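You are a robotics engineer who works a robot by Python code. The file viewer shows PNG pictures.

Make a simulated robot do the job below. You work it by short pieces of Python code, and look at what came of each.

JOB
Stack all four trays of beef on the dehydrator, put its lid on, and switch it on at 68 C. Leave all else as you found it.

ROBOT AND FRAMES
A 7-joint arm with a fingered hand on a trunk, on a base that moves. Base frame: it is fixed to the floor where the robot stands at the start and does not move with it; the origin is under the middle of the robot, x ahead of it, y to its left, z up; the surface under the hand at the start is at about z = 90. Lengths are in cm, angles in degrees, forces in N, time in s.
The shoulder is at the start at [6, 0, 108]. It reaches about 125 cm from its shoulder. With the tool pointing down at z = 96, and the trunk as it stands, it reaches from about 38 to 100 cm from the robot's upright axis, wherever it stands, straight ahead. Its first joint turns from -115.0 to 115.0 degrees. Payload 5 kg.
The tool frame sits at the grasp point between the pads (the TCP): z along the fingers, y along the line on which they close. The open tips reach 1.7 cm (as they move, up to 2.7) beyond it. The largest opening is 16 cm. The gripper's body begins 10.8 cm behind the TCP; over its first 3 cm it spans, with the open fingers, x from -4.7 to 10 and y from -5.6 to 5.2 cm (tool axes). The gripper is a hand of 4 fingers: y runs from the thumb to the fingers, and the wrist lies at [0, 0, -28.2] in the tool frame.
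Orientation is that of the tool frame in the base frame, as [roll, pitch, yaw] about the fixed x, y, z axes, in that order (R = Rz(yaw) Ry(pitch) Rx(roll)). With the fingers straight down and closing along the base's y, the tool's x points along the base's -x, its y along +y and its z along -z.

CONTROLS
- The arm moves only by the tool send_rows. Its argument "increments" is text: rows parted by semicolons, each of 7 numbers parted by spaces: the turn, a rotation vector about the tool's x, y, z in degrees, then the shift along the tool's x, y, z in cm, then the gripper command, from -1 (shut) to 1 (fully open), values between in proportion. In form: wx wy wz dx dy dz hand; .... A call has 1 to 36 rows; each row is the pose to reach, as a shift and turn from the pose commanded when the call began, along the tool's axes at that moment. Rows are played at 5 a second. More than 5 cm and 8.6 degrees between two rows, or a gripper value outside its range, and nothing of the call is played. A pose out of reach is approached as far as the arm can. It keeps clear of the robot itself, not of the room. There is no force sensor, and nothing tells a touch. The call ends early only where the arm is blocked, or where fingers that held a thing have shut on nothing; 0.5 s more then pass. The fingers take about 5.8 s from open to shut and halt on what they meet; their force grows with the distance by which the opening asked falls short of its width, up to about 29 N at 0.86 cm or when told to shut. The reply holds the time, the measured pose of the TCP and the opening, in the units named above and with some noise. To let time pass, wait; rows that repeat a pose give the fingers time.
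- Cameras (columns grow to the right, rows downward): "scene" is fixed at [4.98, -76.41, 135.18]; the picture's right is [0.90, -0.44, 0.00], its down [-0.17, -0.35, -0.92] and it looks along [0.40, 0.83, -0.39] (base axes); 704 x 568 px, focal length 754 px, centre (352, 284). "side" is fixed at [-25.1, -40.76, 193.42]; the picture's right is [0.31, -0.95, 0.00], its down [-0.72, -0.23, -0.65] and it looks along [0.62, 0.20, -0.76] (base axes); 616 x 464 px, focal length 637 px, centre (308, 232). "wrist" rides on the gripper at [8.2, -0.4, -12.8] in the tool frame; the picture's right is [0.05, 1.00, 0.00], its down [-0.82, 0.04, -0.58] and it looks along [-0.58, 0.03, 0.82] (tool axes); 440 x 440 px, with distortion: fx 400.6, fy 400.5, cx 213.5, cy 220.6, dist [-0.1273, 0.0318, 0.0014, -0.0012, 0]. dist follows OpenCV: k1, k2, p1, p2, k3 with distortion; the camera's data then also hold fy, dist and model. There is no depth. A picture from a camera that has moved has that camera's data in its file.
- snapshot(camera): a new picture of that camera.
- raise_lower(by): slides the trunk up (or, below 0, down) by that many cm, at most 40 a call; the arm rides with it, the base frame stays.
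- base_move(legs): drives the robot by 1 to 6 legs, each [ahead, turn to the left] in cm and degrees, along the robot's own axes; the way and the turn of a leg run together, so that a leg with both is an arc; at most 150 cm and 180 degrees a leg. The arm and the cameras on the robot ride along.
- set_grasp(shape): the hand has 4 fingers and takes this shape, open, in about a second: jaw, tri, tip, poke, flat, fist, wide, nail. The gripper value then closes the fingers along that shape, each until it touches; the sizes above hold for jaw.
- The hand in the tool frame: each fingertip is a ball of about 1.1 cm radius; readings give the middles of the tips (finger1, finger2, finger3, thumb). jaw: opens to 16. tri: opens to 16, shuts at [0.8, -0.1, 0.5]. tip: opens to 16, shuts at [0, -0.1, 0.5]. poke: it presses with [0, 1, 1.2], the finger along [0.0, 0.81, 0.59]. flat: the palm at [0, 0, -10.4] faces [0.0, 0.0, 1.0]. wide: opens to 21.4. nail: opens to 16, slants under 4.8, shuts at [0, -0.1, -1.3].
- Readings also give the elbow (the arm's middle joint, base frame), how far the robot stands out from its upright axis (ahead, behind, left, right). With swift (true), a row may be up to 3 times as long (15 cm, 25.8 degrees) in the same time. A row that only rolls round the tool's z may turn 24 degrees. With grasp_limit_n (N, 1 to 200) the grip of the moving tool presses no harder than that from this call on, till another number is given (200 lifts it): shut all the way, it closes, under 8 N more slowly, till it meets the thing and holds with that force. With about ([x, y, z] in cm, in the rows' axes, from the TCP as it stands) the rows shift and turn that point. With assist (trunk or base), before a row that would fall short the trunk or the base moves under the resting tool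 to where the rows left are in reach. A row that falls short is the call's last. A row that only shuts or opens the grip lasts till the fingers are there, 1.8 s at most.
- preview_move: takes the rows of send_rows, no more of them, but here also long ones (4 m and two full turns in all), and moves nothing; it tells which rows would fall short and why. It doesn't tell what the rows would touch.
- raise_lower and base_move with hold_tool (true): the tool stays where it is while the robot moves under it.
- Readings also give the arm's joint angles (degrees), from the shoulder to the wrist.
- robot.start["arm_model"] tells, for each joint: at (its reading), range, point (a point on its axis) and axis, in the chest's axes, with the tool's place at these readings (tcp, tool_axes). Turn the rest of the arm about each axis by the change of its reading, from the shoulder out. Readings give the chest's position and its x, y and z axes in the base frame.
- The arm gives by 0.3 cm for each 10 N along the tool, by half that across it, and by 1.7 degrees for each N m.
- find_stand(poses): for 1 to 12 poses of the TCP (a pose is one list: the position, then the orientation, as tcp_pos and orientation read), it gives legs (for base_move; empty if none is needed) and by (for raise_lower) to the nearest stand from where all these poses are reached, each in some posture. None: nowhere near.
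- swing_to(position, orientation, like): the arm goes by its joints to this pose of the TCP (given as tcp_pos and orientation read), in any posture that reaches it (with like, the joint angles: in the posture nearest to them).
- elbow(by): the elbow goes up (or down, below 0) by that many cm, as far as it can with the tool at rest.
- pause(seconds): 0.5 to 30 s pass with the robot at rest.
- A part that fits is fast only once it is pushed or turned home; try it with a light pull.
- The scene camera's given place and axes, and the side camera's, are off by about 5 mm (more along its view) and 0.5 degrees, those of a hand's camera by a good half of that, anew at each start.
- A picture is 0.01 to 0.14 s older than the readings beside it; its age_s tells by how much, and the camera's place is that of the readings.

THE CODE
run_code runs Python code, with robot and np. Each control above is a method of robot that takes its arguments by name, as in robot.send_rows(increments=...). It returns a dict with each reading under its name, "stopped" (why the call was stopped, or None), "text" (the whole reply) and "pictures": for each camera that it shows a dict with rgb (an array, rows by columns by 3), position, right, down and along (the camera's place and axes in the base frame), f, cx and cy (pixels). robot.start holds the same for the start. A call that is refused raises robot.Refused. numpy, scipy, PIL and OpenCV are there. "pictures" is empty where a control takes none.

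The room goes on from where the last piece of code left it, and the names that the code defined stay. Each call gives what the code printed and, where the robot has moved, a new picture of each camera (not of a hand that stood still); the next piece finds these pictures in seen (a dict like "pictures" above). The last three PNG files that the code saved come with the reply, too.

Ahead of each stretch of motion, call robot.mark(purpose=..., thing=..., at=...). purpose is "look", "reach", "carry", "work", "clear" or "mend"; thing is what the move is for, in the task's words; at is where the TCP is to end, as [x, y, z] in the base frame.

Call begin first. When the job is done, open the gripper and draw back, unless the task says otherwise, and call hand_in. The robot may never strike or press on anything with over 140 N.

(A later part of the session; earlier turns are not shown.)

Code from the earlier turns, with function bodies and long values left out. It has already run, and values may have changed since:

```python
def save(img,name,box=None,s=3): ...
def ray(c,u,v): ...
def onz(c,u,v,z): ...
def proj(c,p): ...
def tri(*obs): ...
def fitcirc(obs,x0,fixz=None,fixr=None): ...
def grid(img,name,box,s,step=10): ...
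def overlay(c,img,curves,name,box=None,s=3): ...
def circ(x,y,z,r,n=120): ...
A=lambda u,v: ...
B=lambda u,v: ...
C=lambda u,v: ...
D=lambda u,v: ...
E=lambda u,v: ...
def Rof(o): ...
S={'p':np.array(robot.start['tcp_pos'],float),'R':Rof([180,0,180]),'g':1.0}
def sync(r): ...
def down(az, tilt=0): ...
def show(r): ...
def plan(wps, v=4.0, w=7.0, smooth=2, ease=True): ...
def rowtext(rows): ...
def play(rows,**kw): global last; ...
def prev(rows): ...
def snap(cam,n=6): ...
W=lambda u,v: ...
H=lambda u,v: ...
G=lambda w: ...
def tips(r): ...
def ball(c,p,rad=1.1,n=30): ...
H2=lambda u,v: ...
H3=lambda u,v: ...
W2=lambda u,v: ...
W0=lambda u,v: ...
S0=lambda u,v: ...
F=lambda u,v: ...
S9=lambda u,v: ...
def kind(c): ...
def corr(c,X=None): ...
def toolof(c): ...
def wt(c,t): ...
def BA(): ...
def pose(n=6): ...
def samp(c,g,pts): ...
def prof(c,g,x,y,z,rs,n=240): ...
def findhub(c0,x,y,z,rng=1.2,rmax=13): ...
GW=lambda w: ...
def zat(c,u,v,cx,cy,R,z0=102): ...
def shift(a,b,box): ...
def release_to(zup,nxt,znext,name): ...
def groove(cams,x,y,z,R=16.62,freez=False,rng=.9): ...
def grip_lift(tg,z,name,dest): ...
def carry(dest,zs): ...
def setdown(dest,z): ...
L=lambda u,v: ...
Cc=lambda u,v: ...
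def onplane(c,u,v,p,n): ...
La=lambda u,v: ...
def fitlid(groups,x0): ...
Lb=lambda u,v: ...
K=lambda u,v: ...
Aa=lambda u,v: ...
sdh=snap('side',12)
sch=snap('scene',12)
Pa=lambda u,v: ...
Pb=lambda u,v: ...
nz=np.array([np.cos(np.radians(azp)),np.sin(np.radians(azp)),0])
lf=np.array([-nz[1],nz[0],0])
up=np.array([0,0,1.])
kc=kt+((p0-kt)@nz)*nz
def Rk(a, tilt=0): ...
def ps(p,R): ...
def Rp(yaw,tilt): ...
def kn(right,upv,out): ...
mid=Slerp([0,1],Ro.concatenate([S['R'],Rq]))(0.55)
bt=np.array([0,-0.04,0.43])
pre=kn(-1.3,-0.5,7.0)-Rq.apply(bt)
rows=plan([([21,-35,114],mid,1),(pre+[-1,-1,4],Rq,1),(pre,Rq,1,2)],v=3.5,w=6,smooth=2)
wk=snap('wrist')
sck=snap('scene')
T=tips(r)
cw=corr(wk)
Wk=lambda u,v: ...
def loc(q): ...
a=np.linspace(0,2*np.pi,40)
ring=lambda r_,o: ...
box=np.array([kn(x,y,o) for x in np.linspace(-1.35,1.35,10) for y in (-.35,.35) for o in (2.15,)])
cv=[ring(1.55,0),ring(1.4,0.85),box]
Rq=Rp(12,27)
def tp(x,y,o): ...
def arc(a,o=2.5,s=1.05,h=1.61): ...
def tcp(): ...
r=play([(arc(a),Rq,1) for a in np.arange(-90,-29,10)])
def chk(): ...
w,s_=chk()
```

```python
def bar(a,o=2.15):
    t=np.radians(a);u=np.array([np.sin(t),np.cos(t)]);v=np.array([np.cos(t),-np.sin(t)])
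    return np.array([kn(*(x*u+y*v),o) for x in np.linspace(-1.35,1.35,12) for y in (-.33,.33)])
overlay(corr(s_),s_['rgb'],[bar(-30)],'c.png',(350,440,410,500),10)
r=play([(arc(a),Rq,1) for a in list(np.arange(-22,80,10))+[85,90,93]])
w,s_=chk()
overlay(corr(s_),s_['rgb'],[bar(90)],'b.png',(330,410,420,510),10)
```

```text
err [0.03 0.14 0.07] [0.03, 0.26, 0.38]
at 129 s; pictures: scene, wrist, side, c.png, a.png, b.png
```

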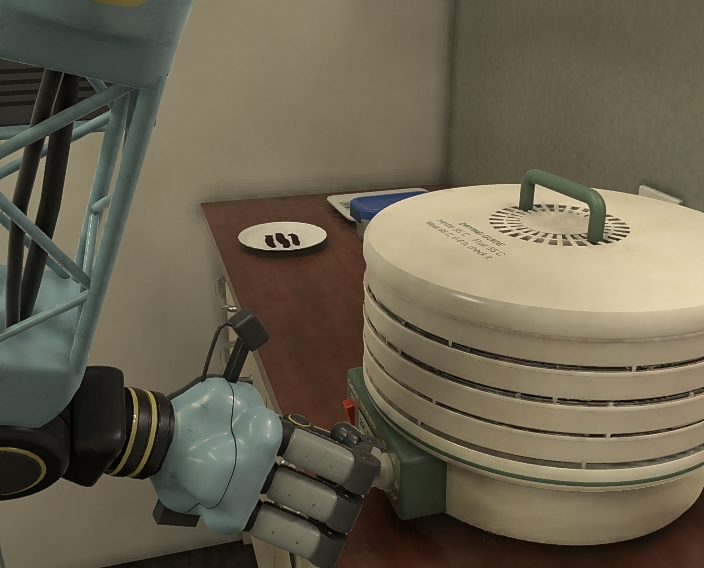

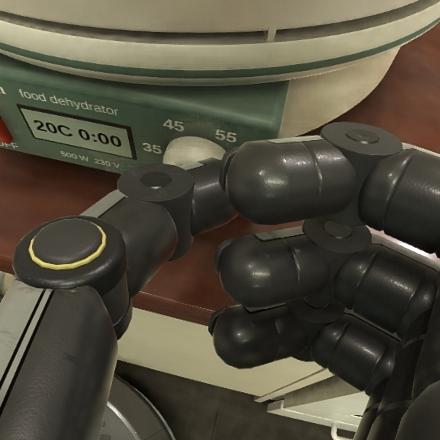

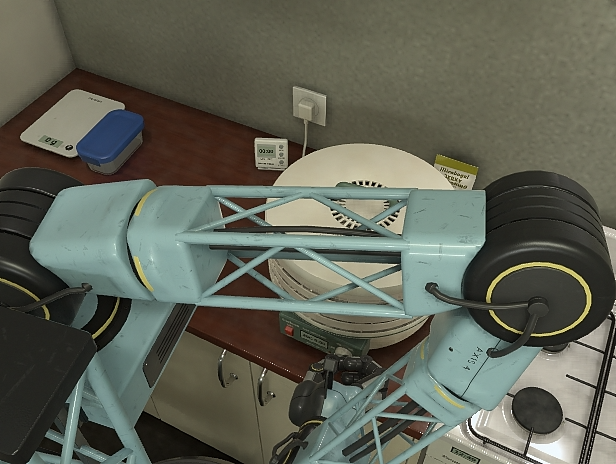

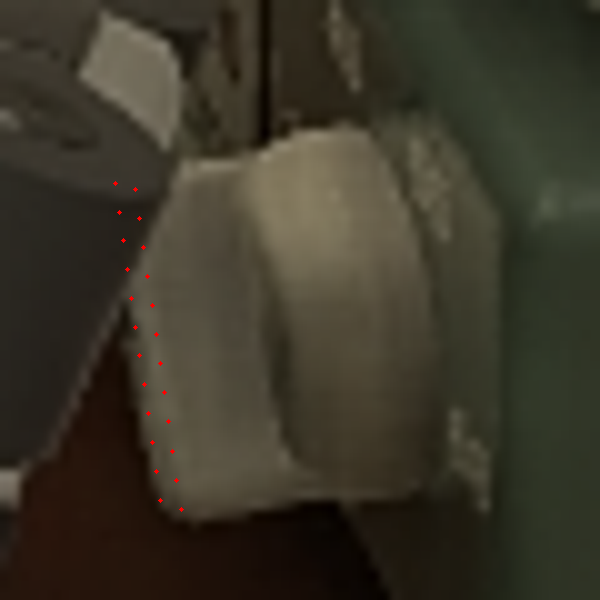

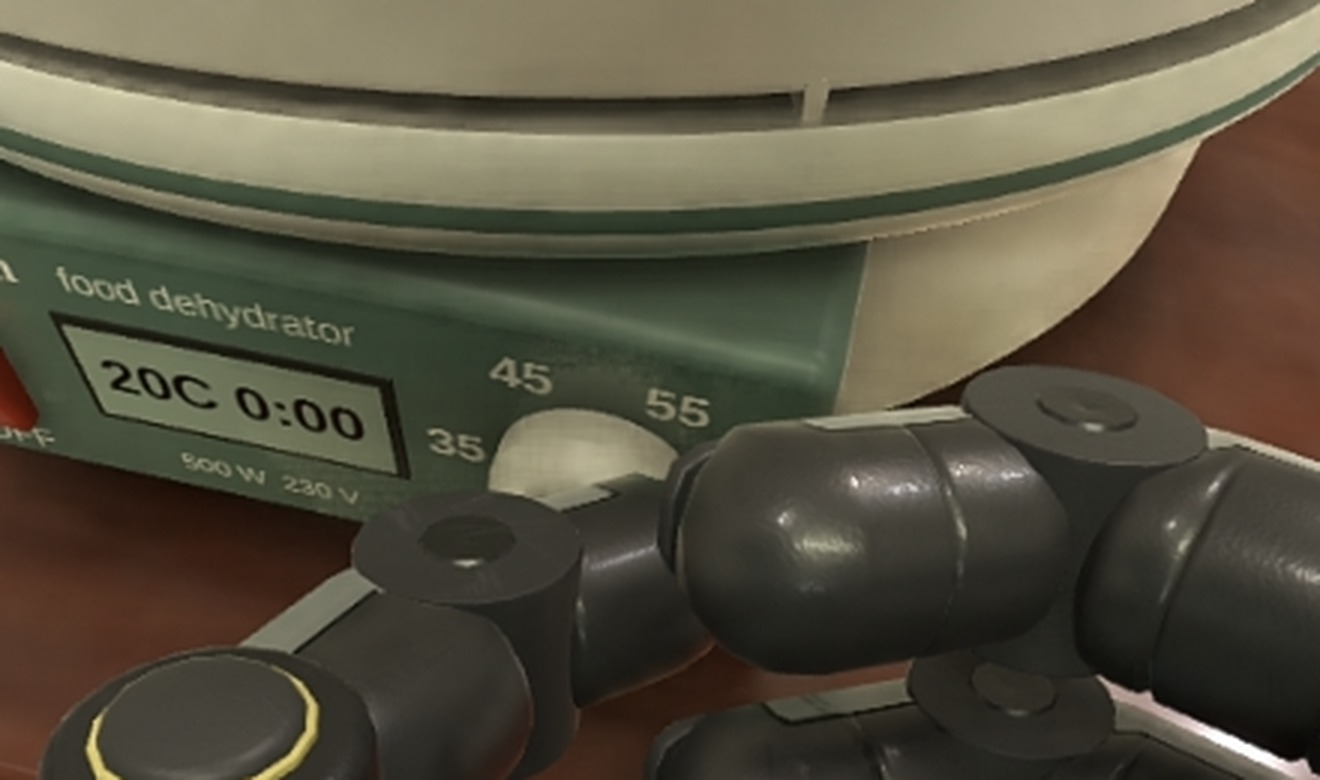

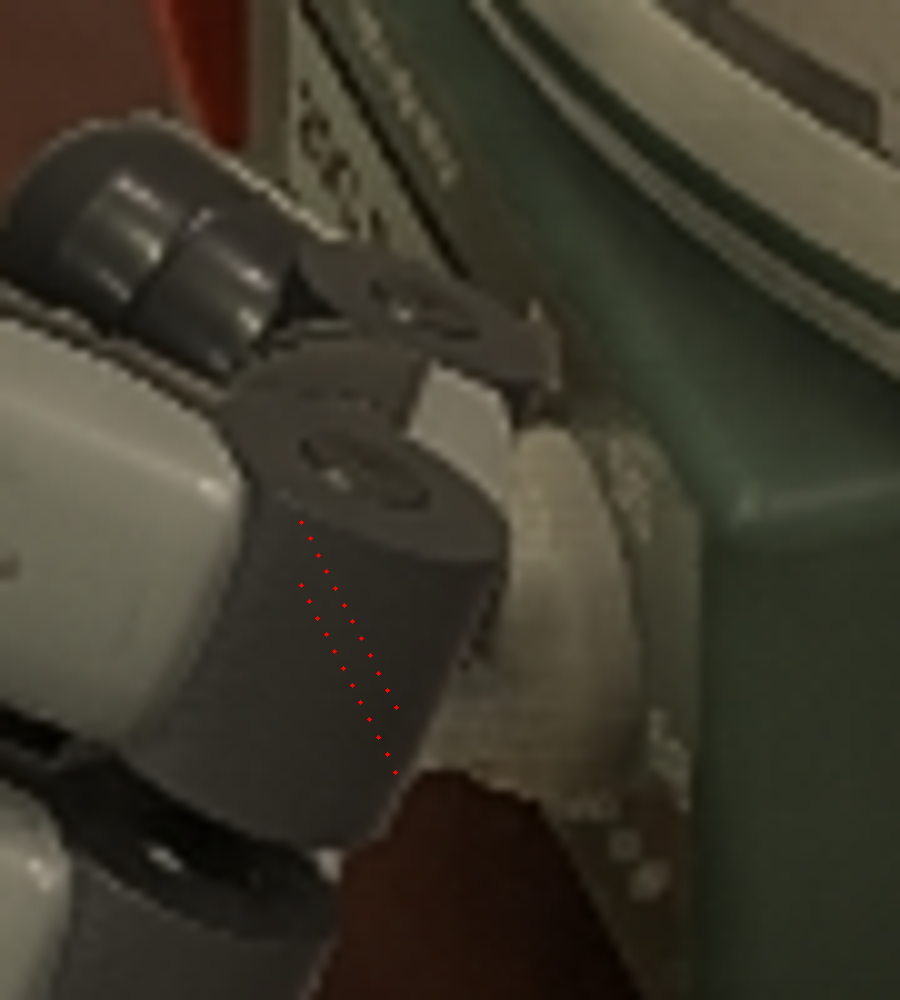

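```python
Rs=Rp(12,20)
def ts(x,y,o): return kn(x-0.03,y+0.08,o)-Rs.apply(bt)
robot.mark(purpose='reach',thing='power switch',at=list(ts(-10.55,0.65,2.8)))
r=play(plan([(arc(90,3.0,h=2.1),Rq,1,0.5),(arc(90,4.6,h=2.1),Rq,1,1.0),(ts(-3,0.9,6.3),Rs,1,1.5)],smooth=1))
w,s_=chk()
overlay(corr(w),w['rgb'],[bar(90,2.2)+[0,0,0.25]],'c.png',(220,30,400,170),6)
```

```text
err [-0.01  0.04  0.13] [-0.02, 0.01, 0.51]
at 131 s; pictures: scene, wrist, side, a.png, b.png, c.png
```

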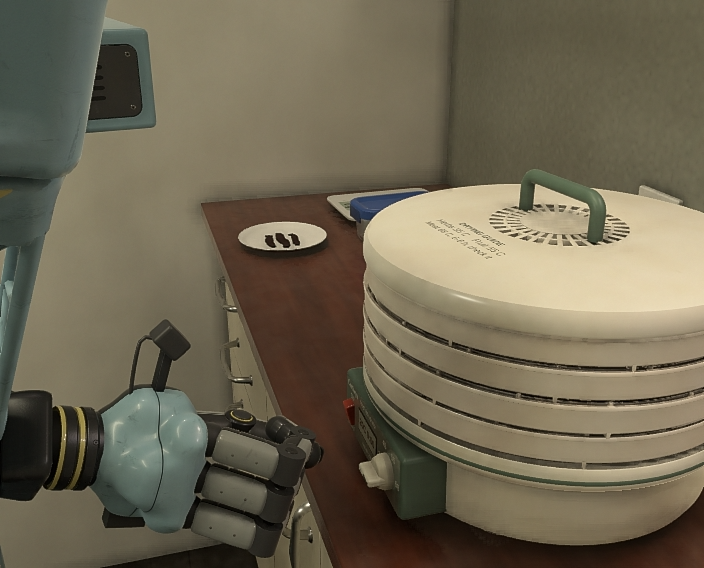

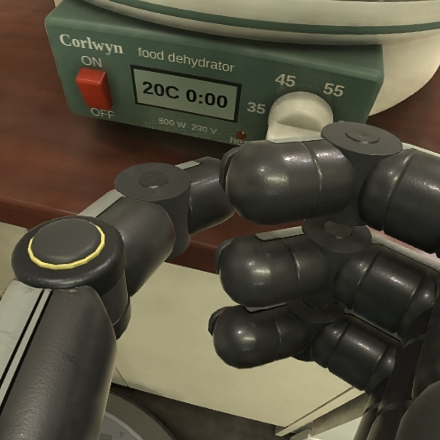

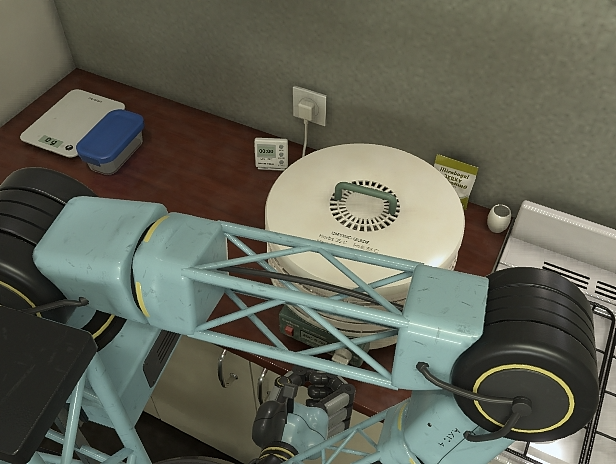

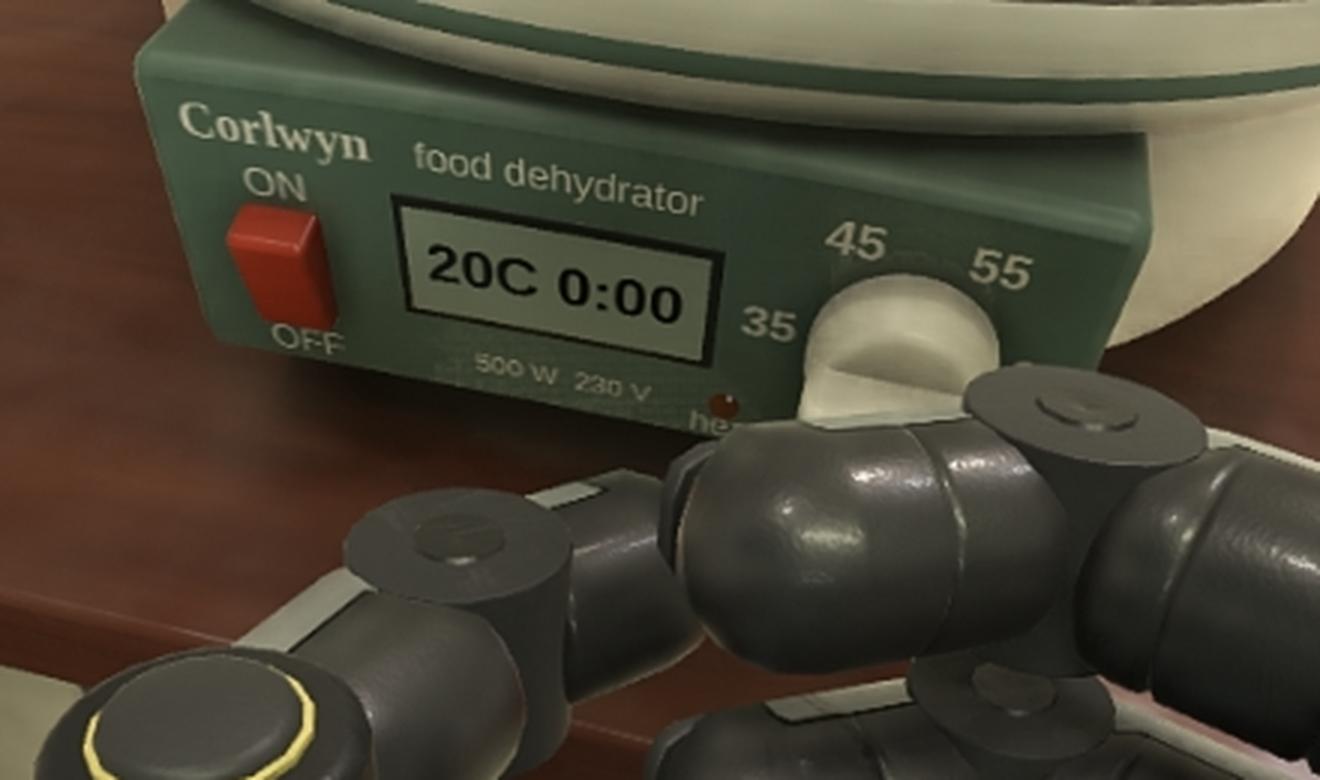

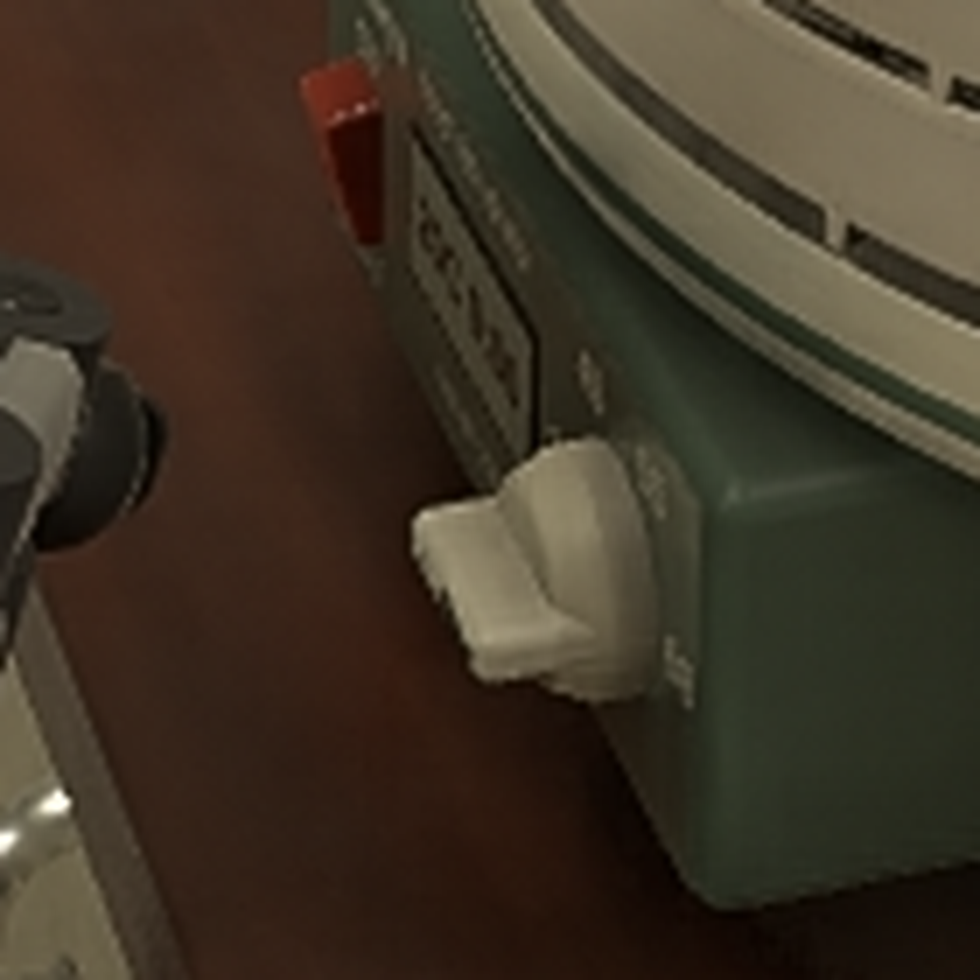

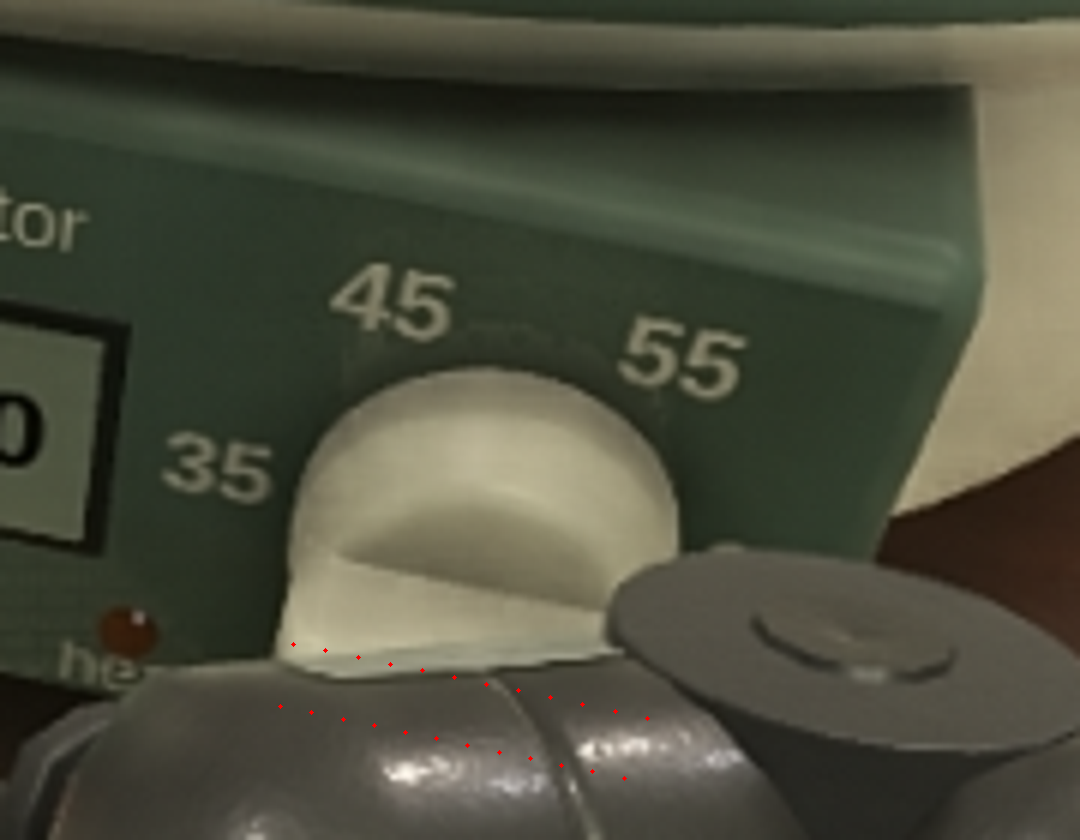

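```python
rows=plan([(ts(-10.0,0.7,4.5),Rs,1,2.0),(ts(-10.5,0.6,2.9),Rs,1,0.8)],smooth=1)
prev(rows)
r=play(rows);print('err',loc(tcp())-loc(S['p']),r['joint angles'])
robot.mark(purpose='work',thing='power switch',at=list(ts(-10.5,0.6,1.45)))
r=play(plan([(ts(-10.5,0.6,1.45),Rs,1,0.35)],smooth=0))
w,s_=chk()
```

```text
every row is in reach
fingertips at the last pose, as now bent (base frame): [[26.2, -19.8, 99.9], [25.3, -19.9, 97.1], [24.3, -19.9, 94.2], [29.4, -18.3, 95.6]]
err [-0.07 -0.01  0.01] [85.4, 86.5, -7.9, 140.3, 99.6, 82.4, -137.4]
err [-0.05  0.06  0.24] [0.06, -0.06, 0.35]
at 137 s; pictures: scene, wrist, side, a.png, b.png
```

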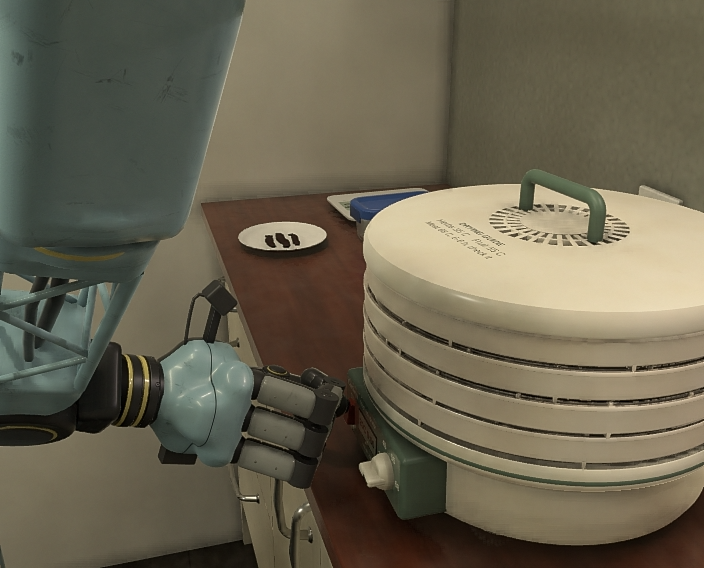

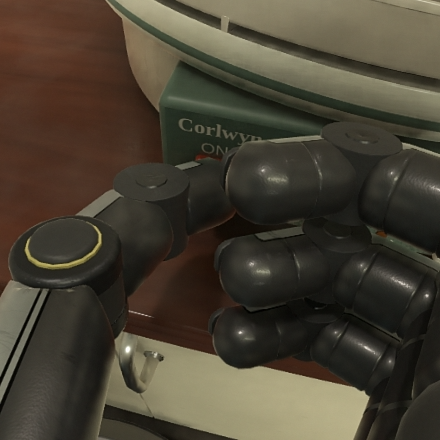

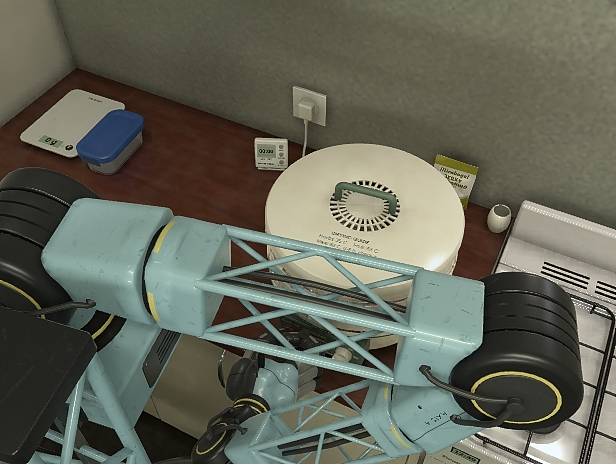

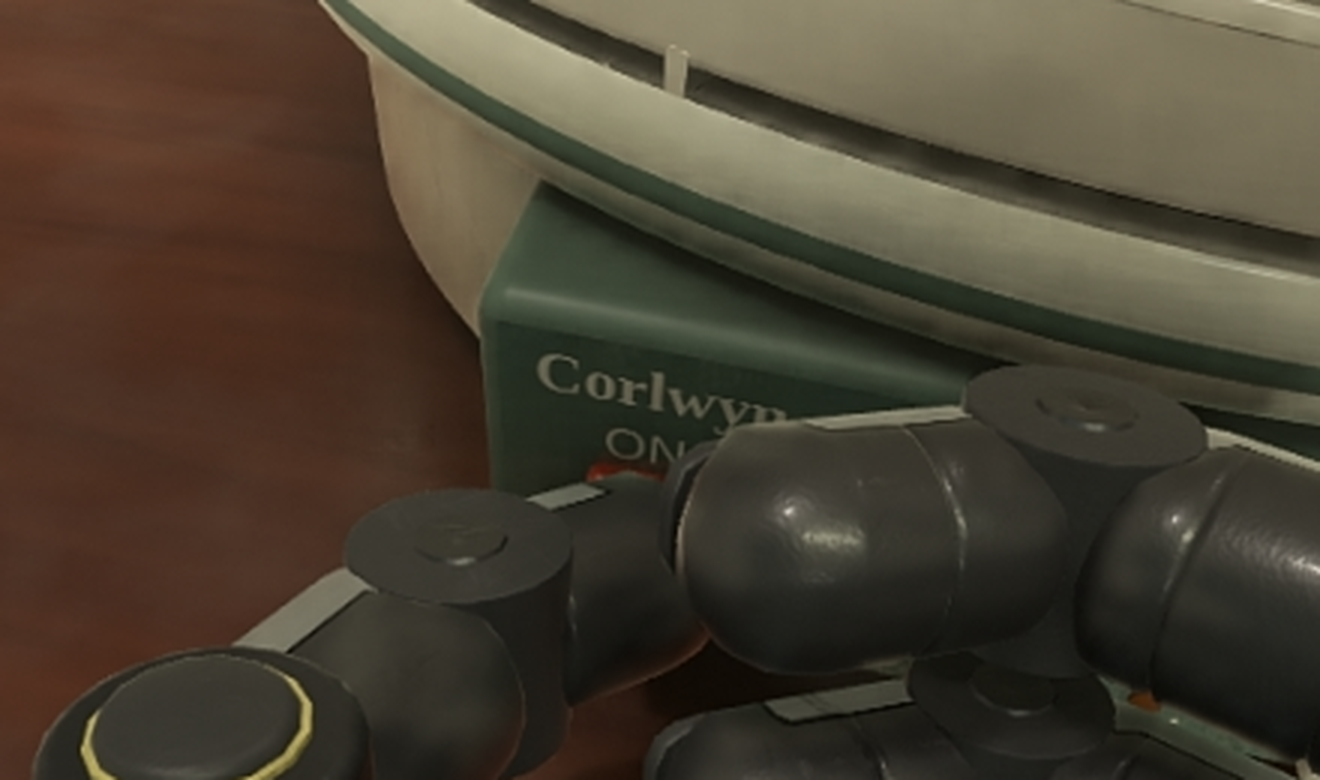

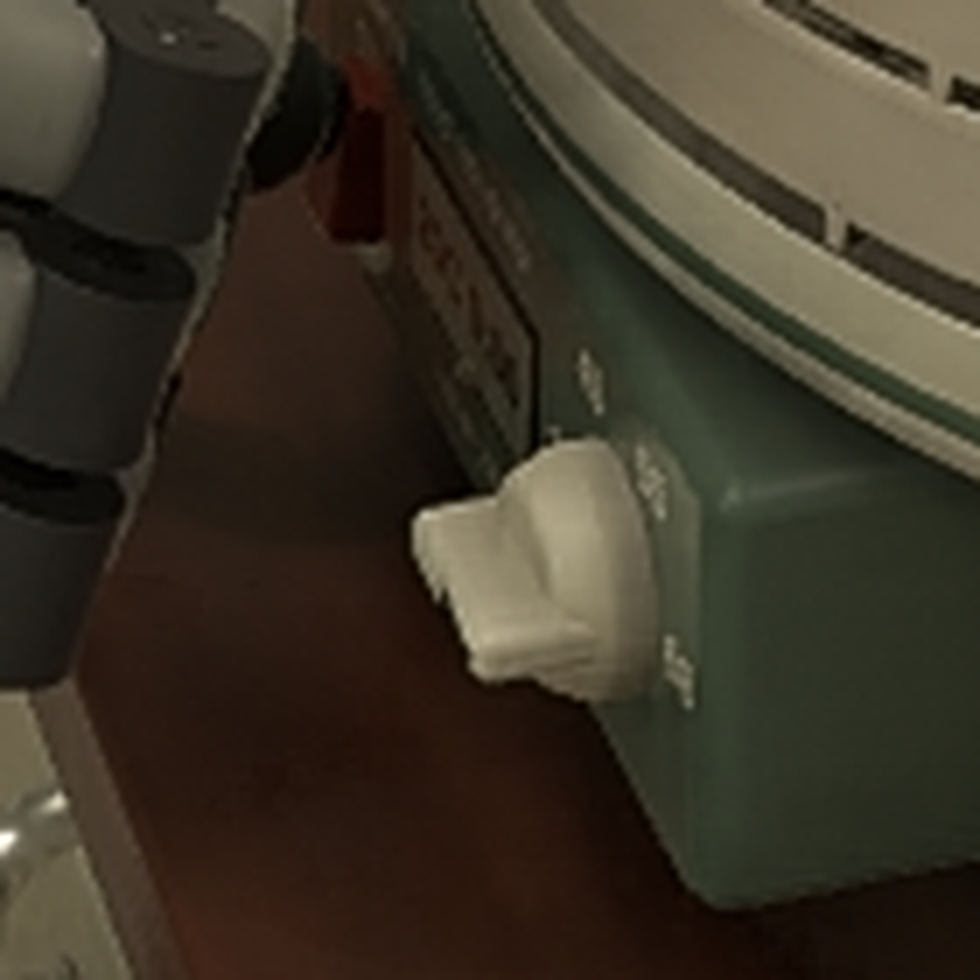

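```python
end=ts(-3,6.5,13)
robot.mark(purpose='clear',thing='power switch',at=list(end))
rows=plan([(ts(-10.5,0.8,4),Rs,1,1.2),(end,Rs,1,2.5)],smooth=2)
prev(rows)
r=play(rows)
r=robot.set_grasp(shape='jaw');show(r)
w=snap('wrist',3);s_=snap('scene',4);sdz=snap('side',4)
save(w['rgb'],'a.png',(0,0,440,260),3.3)
cv=[circ(48.55,-26.93,111.25+2.81,5.98,60),circ(48.55,-26.93,111.25,17.1)]
overlay(corr(s_),s_['rgb'],cv,'b.png',(330,150,704,560),3.3)
overlay(corr(sdz),sdz['rgb'],cv,'c.png',(250,110,480,340),5)
```

```text
every row is in reach
fingertips at the last pose, as now bent (base frame): [[15.1, -25.7, 105.8], [14.1, -25.7, 103.0], [13.1, -25.8, 100.1], [18.1, -24.1, 101.5]]
stopped : None
time_s : 140.3
tcp_pos : [17.74, -24.18, 101.42]
orientation : [179.6, -69.9, 3.6]
grip_width : 15.96
fingertips : [[3.08, 8.84, 0.66], [-0.08, 8.91, 0.63], [-2.99, 8.83, 0.76], [0.02, -9.03, 0.59]]
joint angles : [90.6, 76.3, -22.4, 139.1, 82.0, 86.2, -127.5]
elbow : [3.98, -49.42, 149.07]
robot x, y, heading : [0.25, 0.42, -0.0]
chest position : [0.01, 0.02, 140.96]
at 142 s; pictures: scene, wrist, side, a.png, b.png, c.png
```

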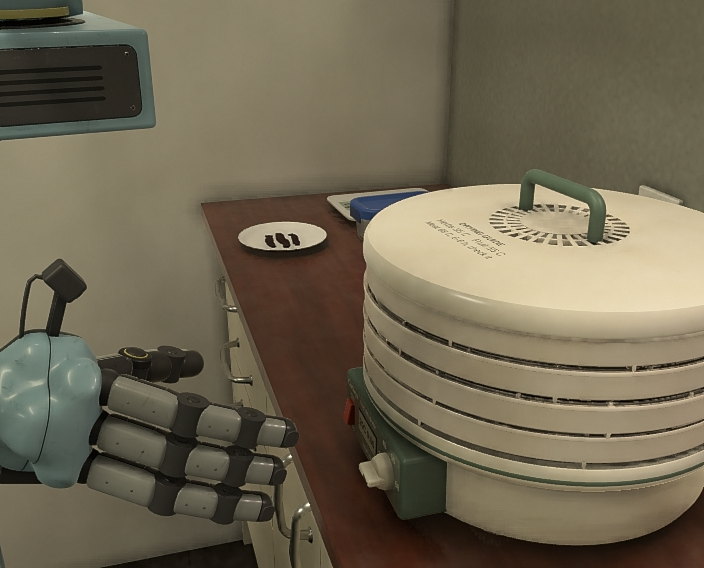

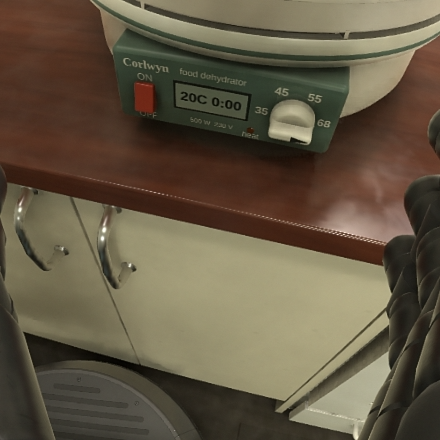

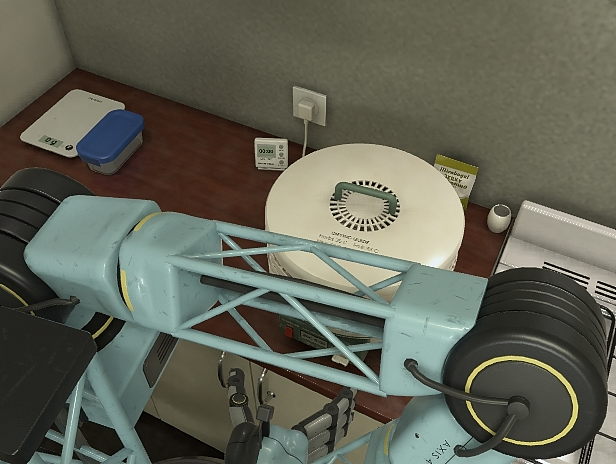

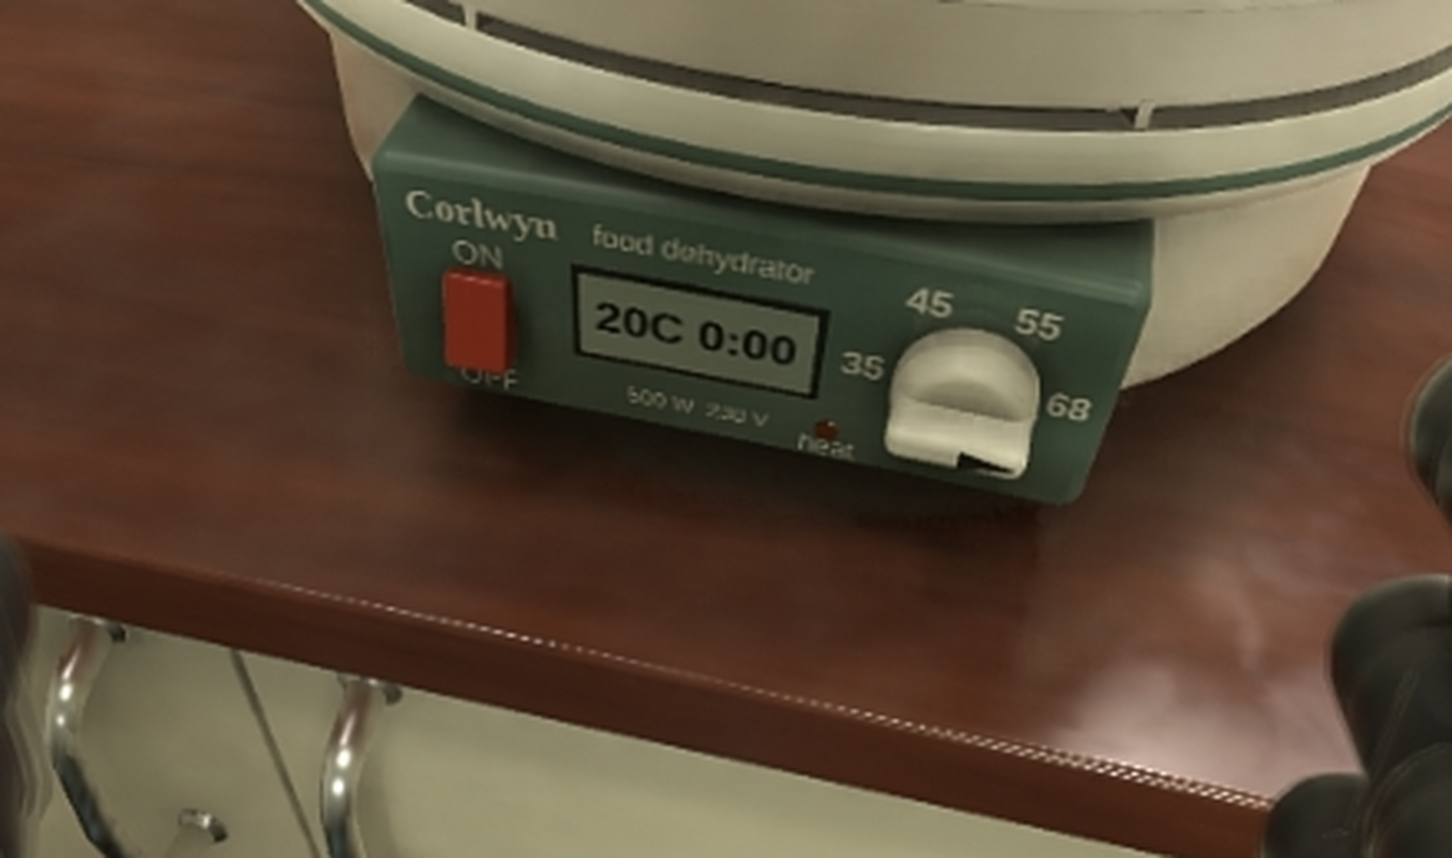

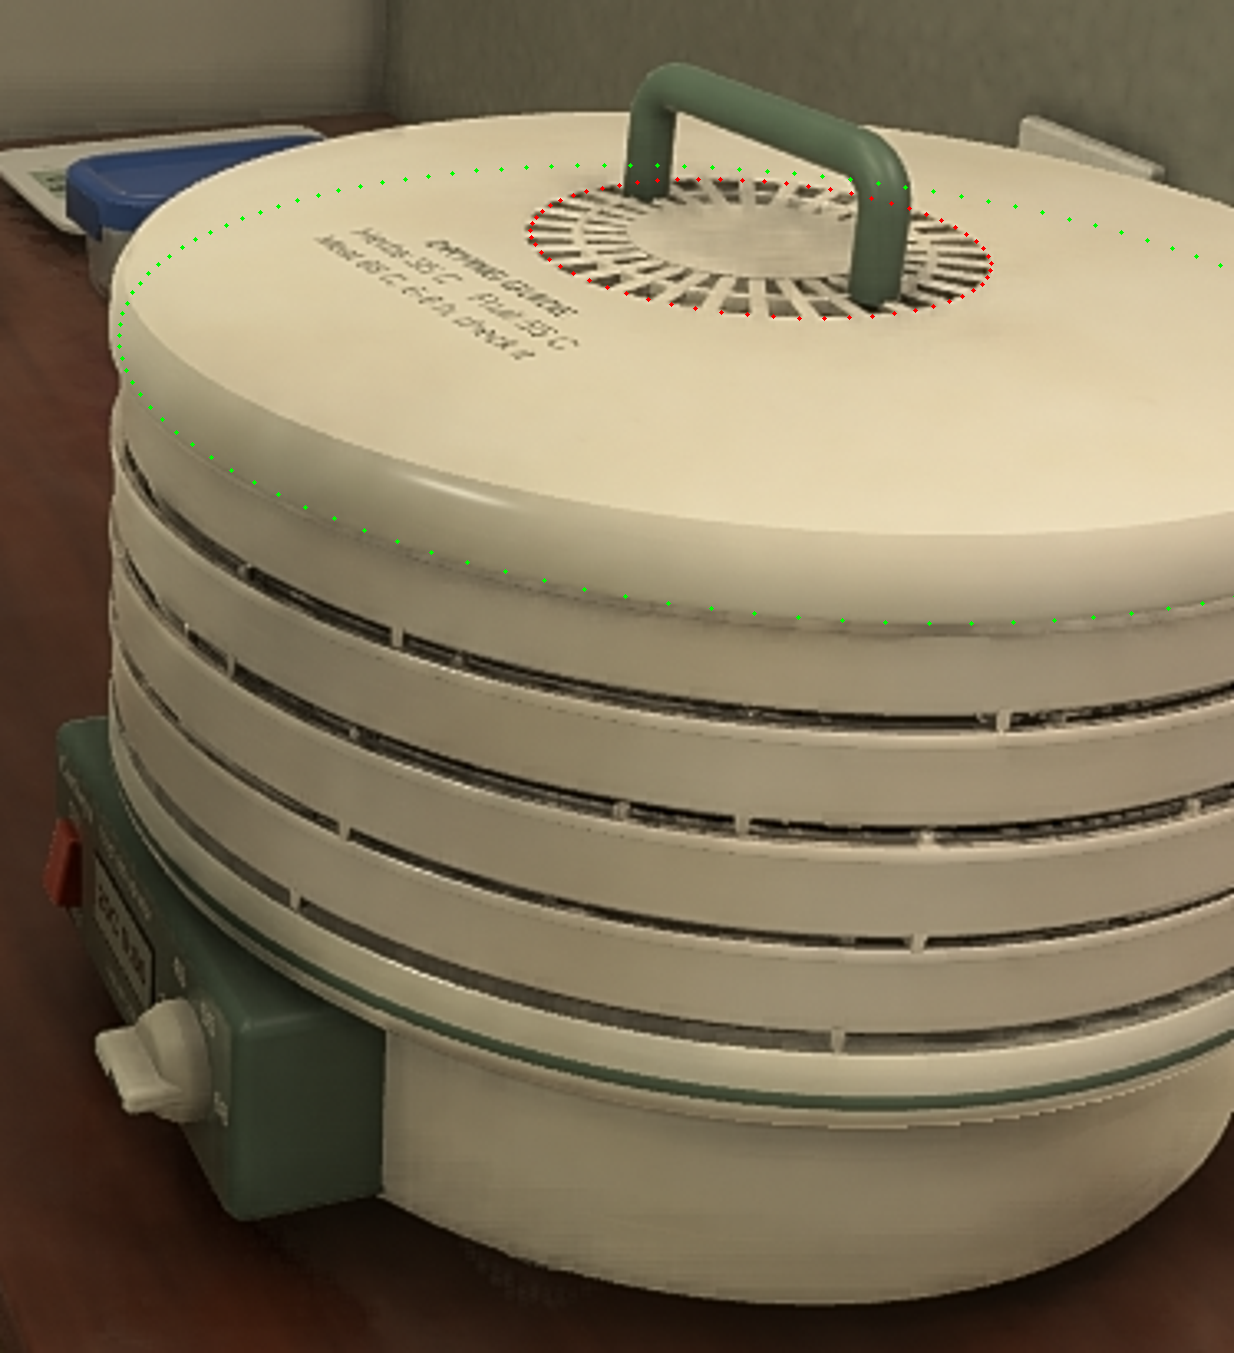

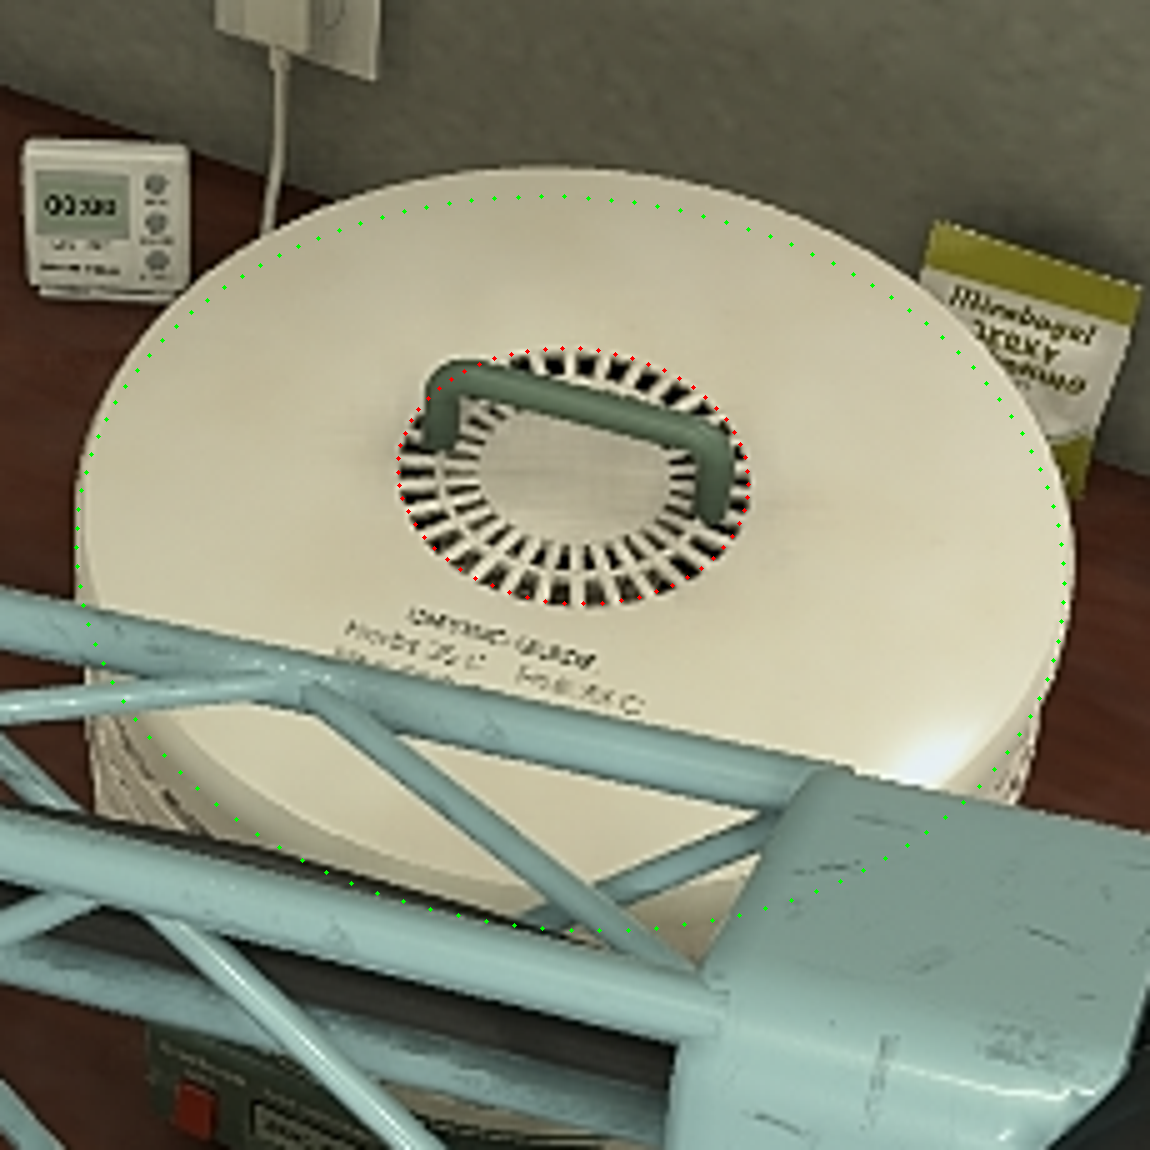

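```python
ims=[w['rgb'][50:160,110:360]]
for t in (5,15):
    r=robot.pause(seconds=t);print(r['time_s']);ims.append(snap('wrist',2)['rgb'][50:160,110:360])
save(np.vstack(ims),'a.png',None,4)
```

```text
149.3
164.8
at 165 s; pictures: scene, wrist, side, a.png
```

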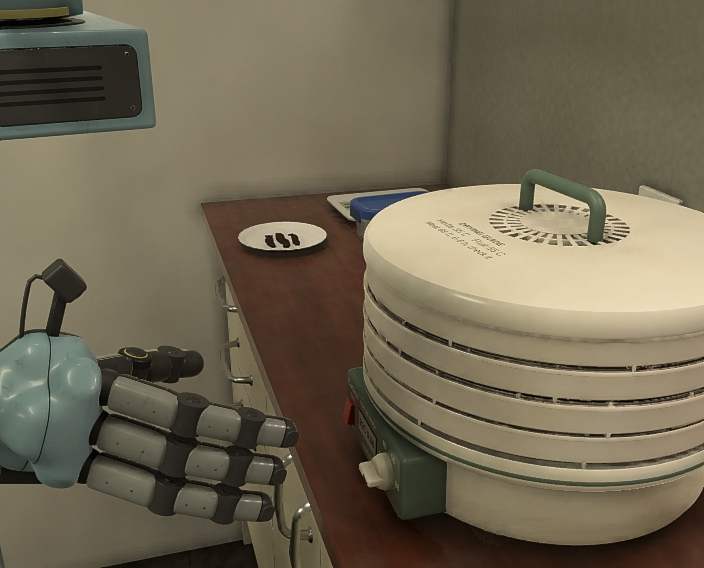

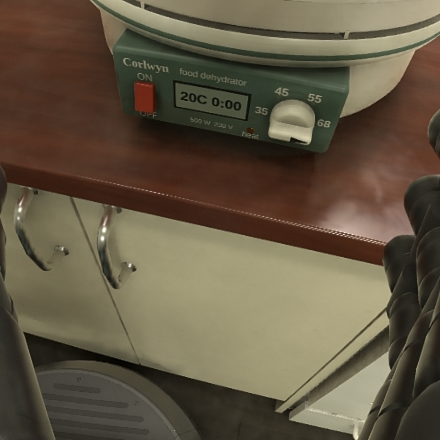

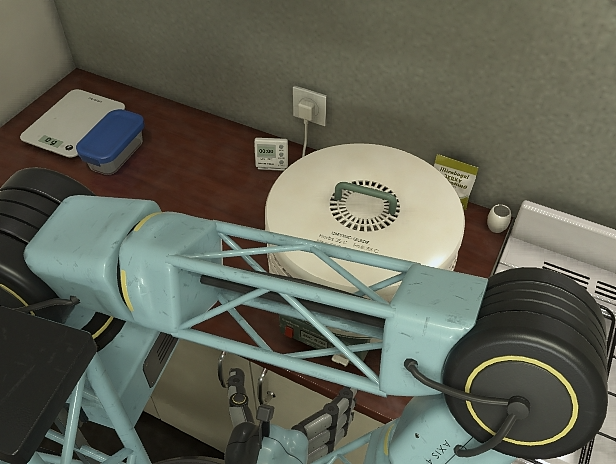

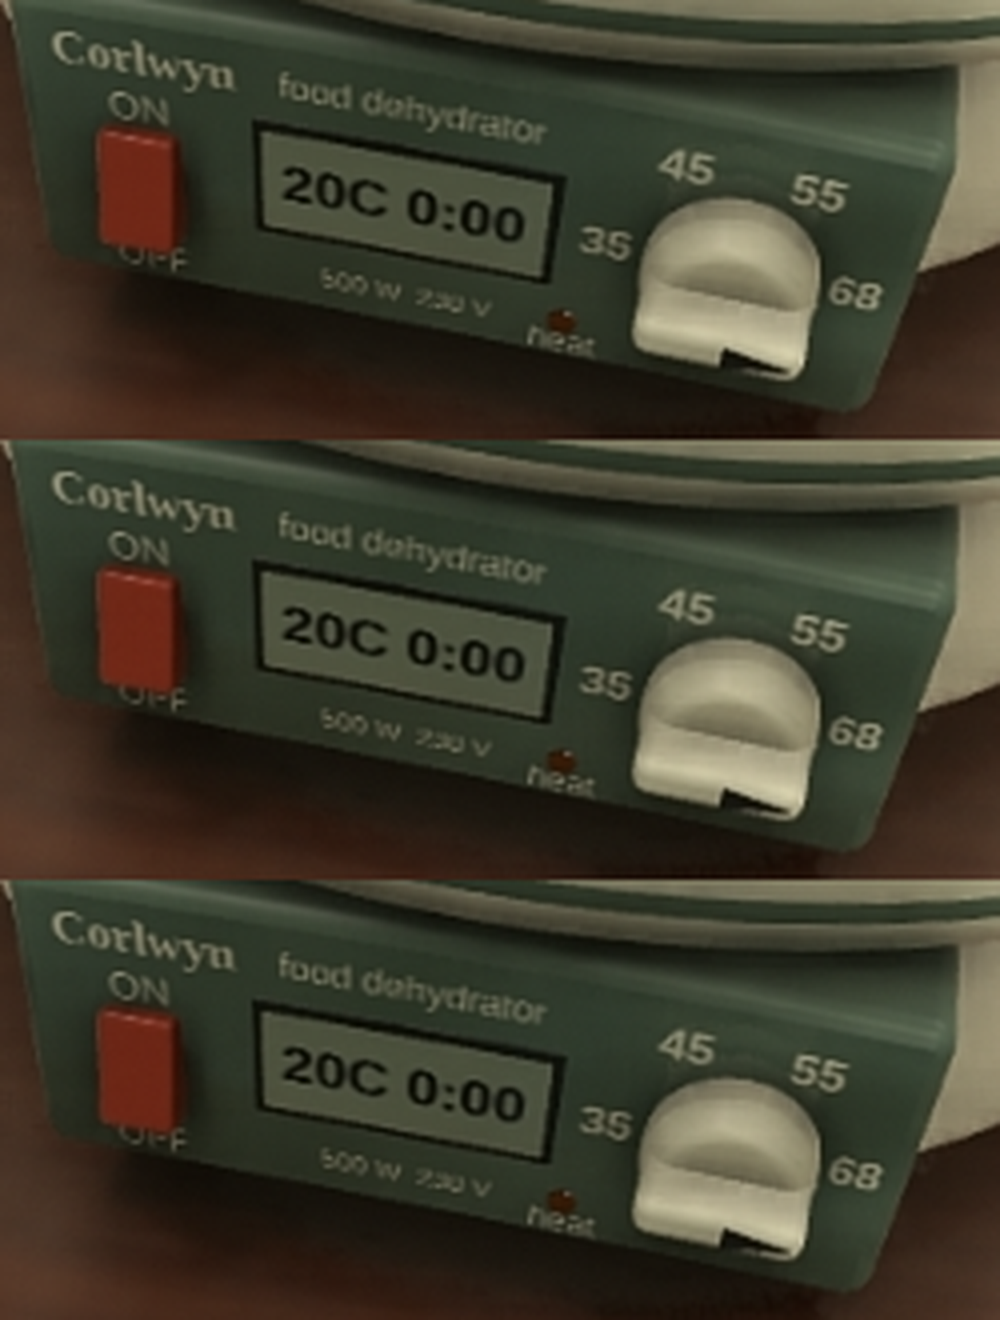

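```python
lamp=onplane(*Wk(744,355),kc,nz)
def crop(c,p,h=14):
    u,v=np.round(proj(corr(c),p)).astype(int);return np.asarray(c['rgb'])[v-h:v+h,u-h:u+h]
ims=[];cs=[crop(wk,lamp),crop(w,lamp)]
for t in (20,25):
    r=robot.pause(seconds=t);print(r['time_s']);ww=snap('wrist',2);ims.append(ww['rgb'][50:160,110:360]);cs.append(crop(ww,lamp))
for c_ in cs: print(c_[13:16,12:15].mean((0,1)),c_[2:6,2:8].mean((0,1)))
save(np.vstack(ims),'a.png',None,4);save(np.hstack(cs),'b.png',None,10)
s2=snap('scene',4);save(np.hstack([sck['rgb'][385:440,335:385],s2['rgb'][385:440,335:385]]),'c.png',None,12)
```

```text
187.2
212.9
[54.43 29.85 11.48] [49.97 55.55 40.28]
[47.41 29.   11.59] [43.92 50.44 35.85]
[48.78 29.83 12.  ] [45.02 51.15 36.44]
[44.56 26.72 10.61] [40.83 46.67 33.  ]
at 214 s; pictures: scene, wrist, side, a.png, b.png, c.png
```

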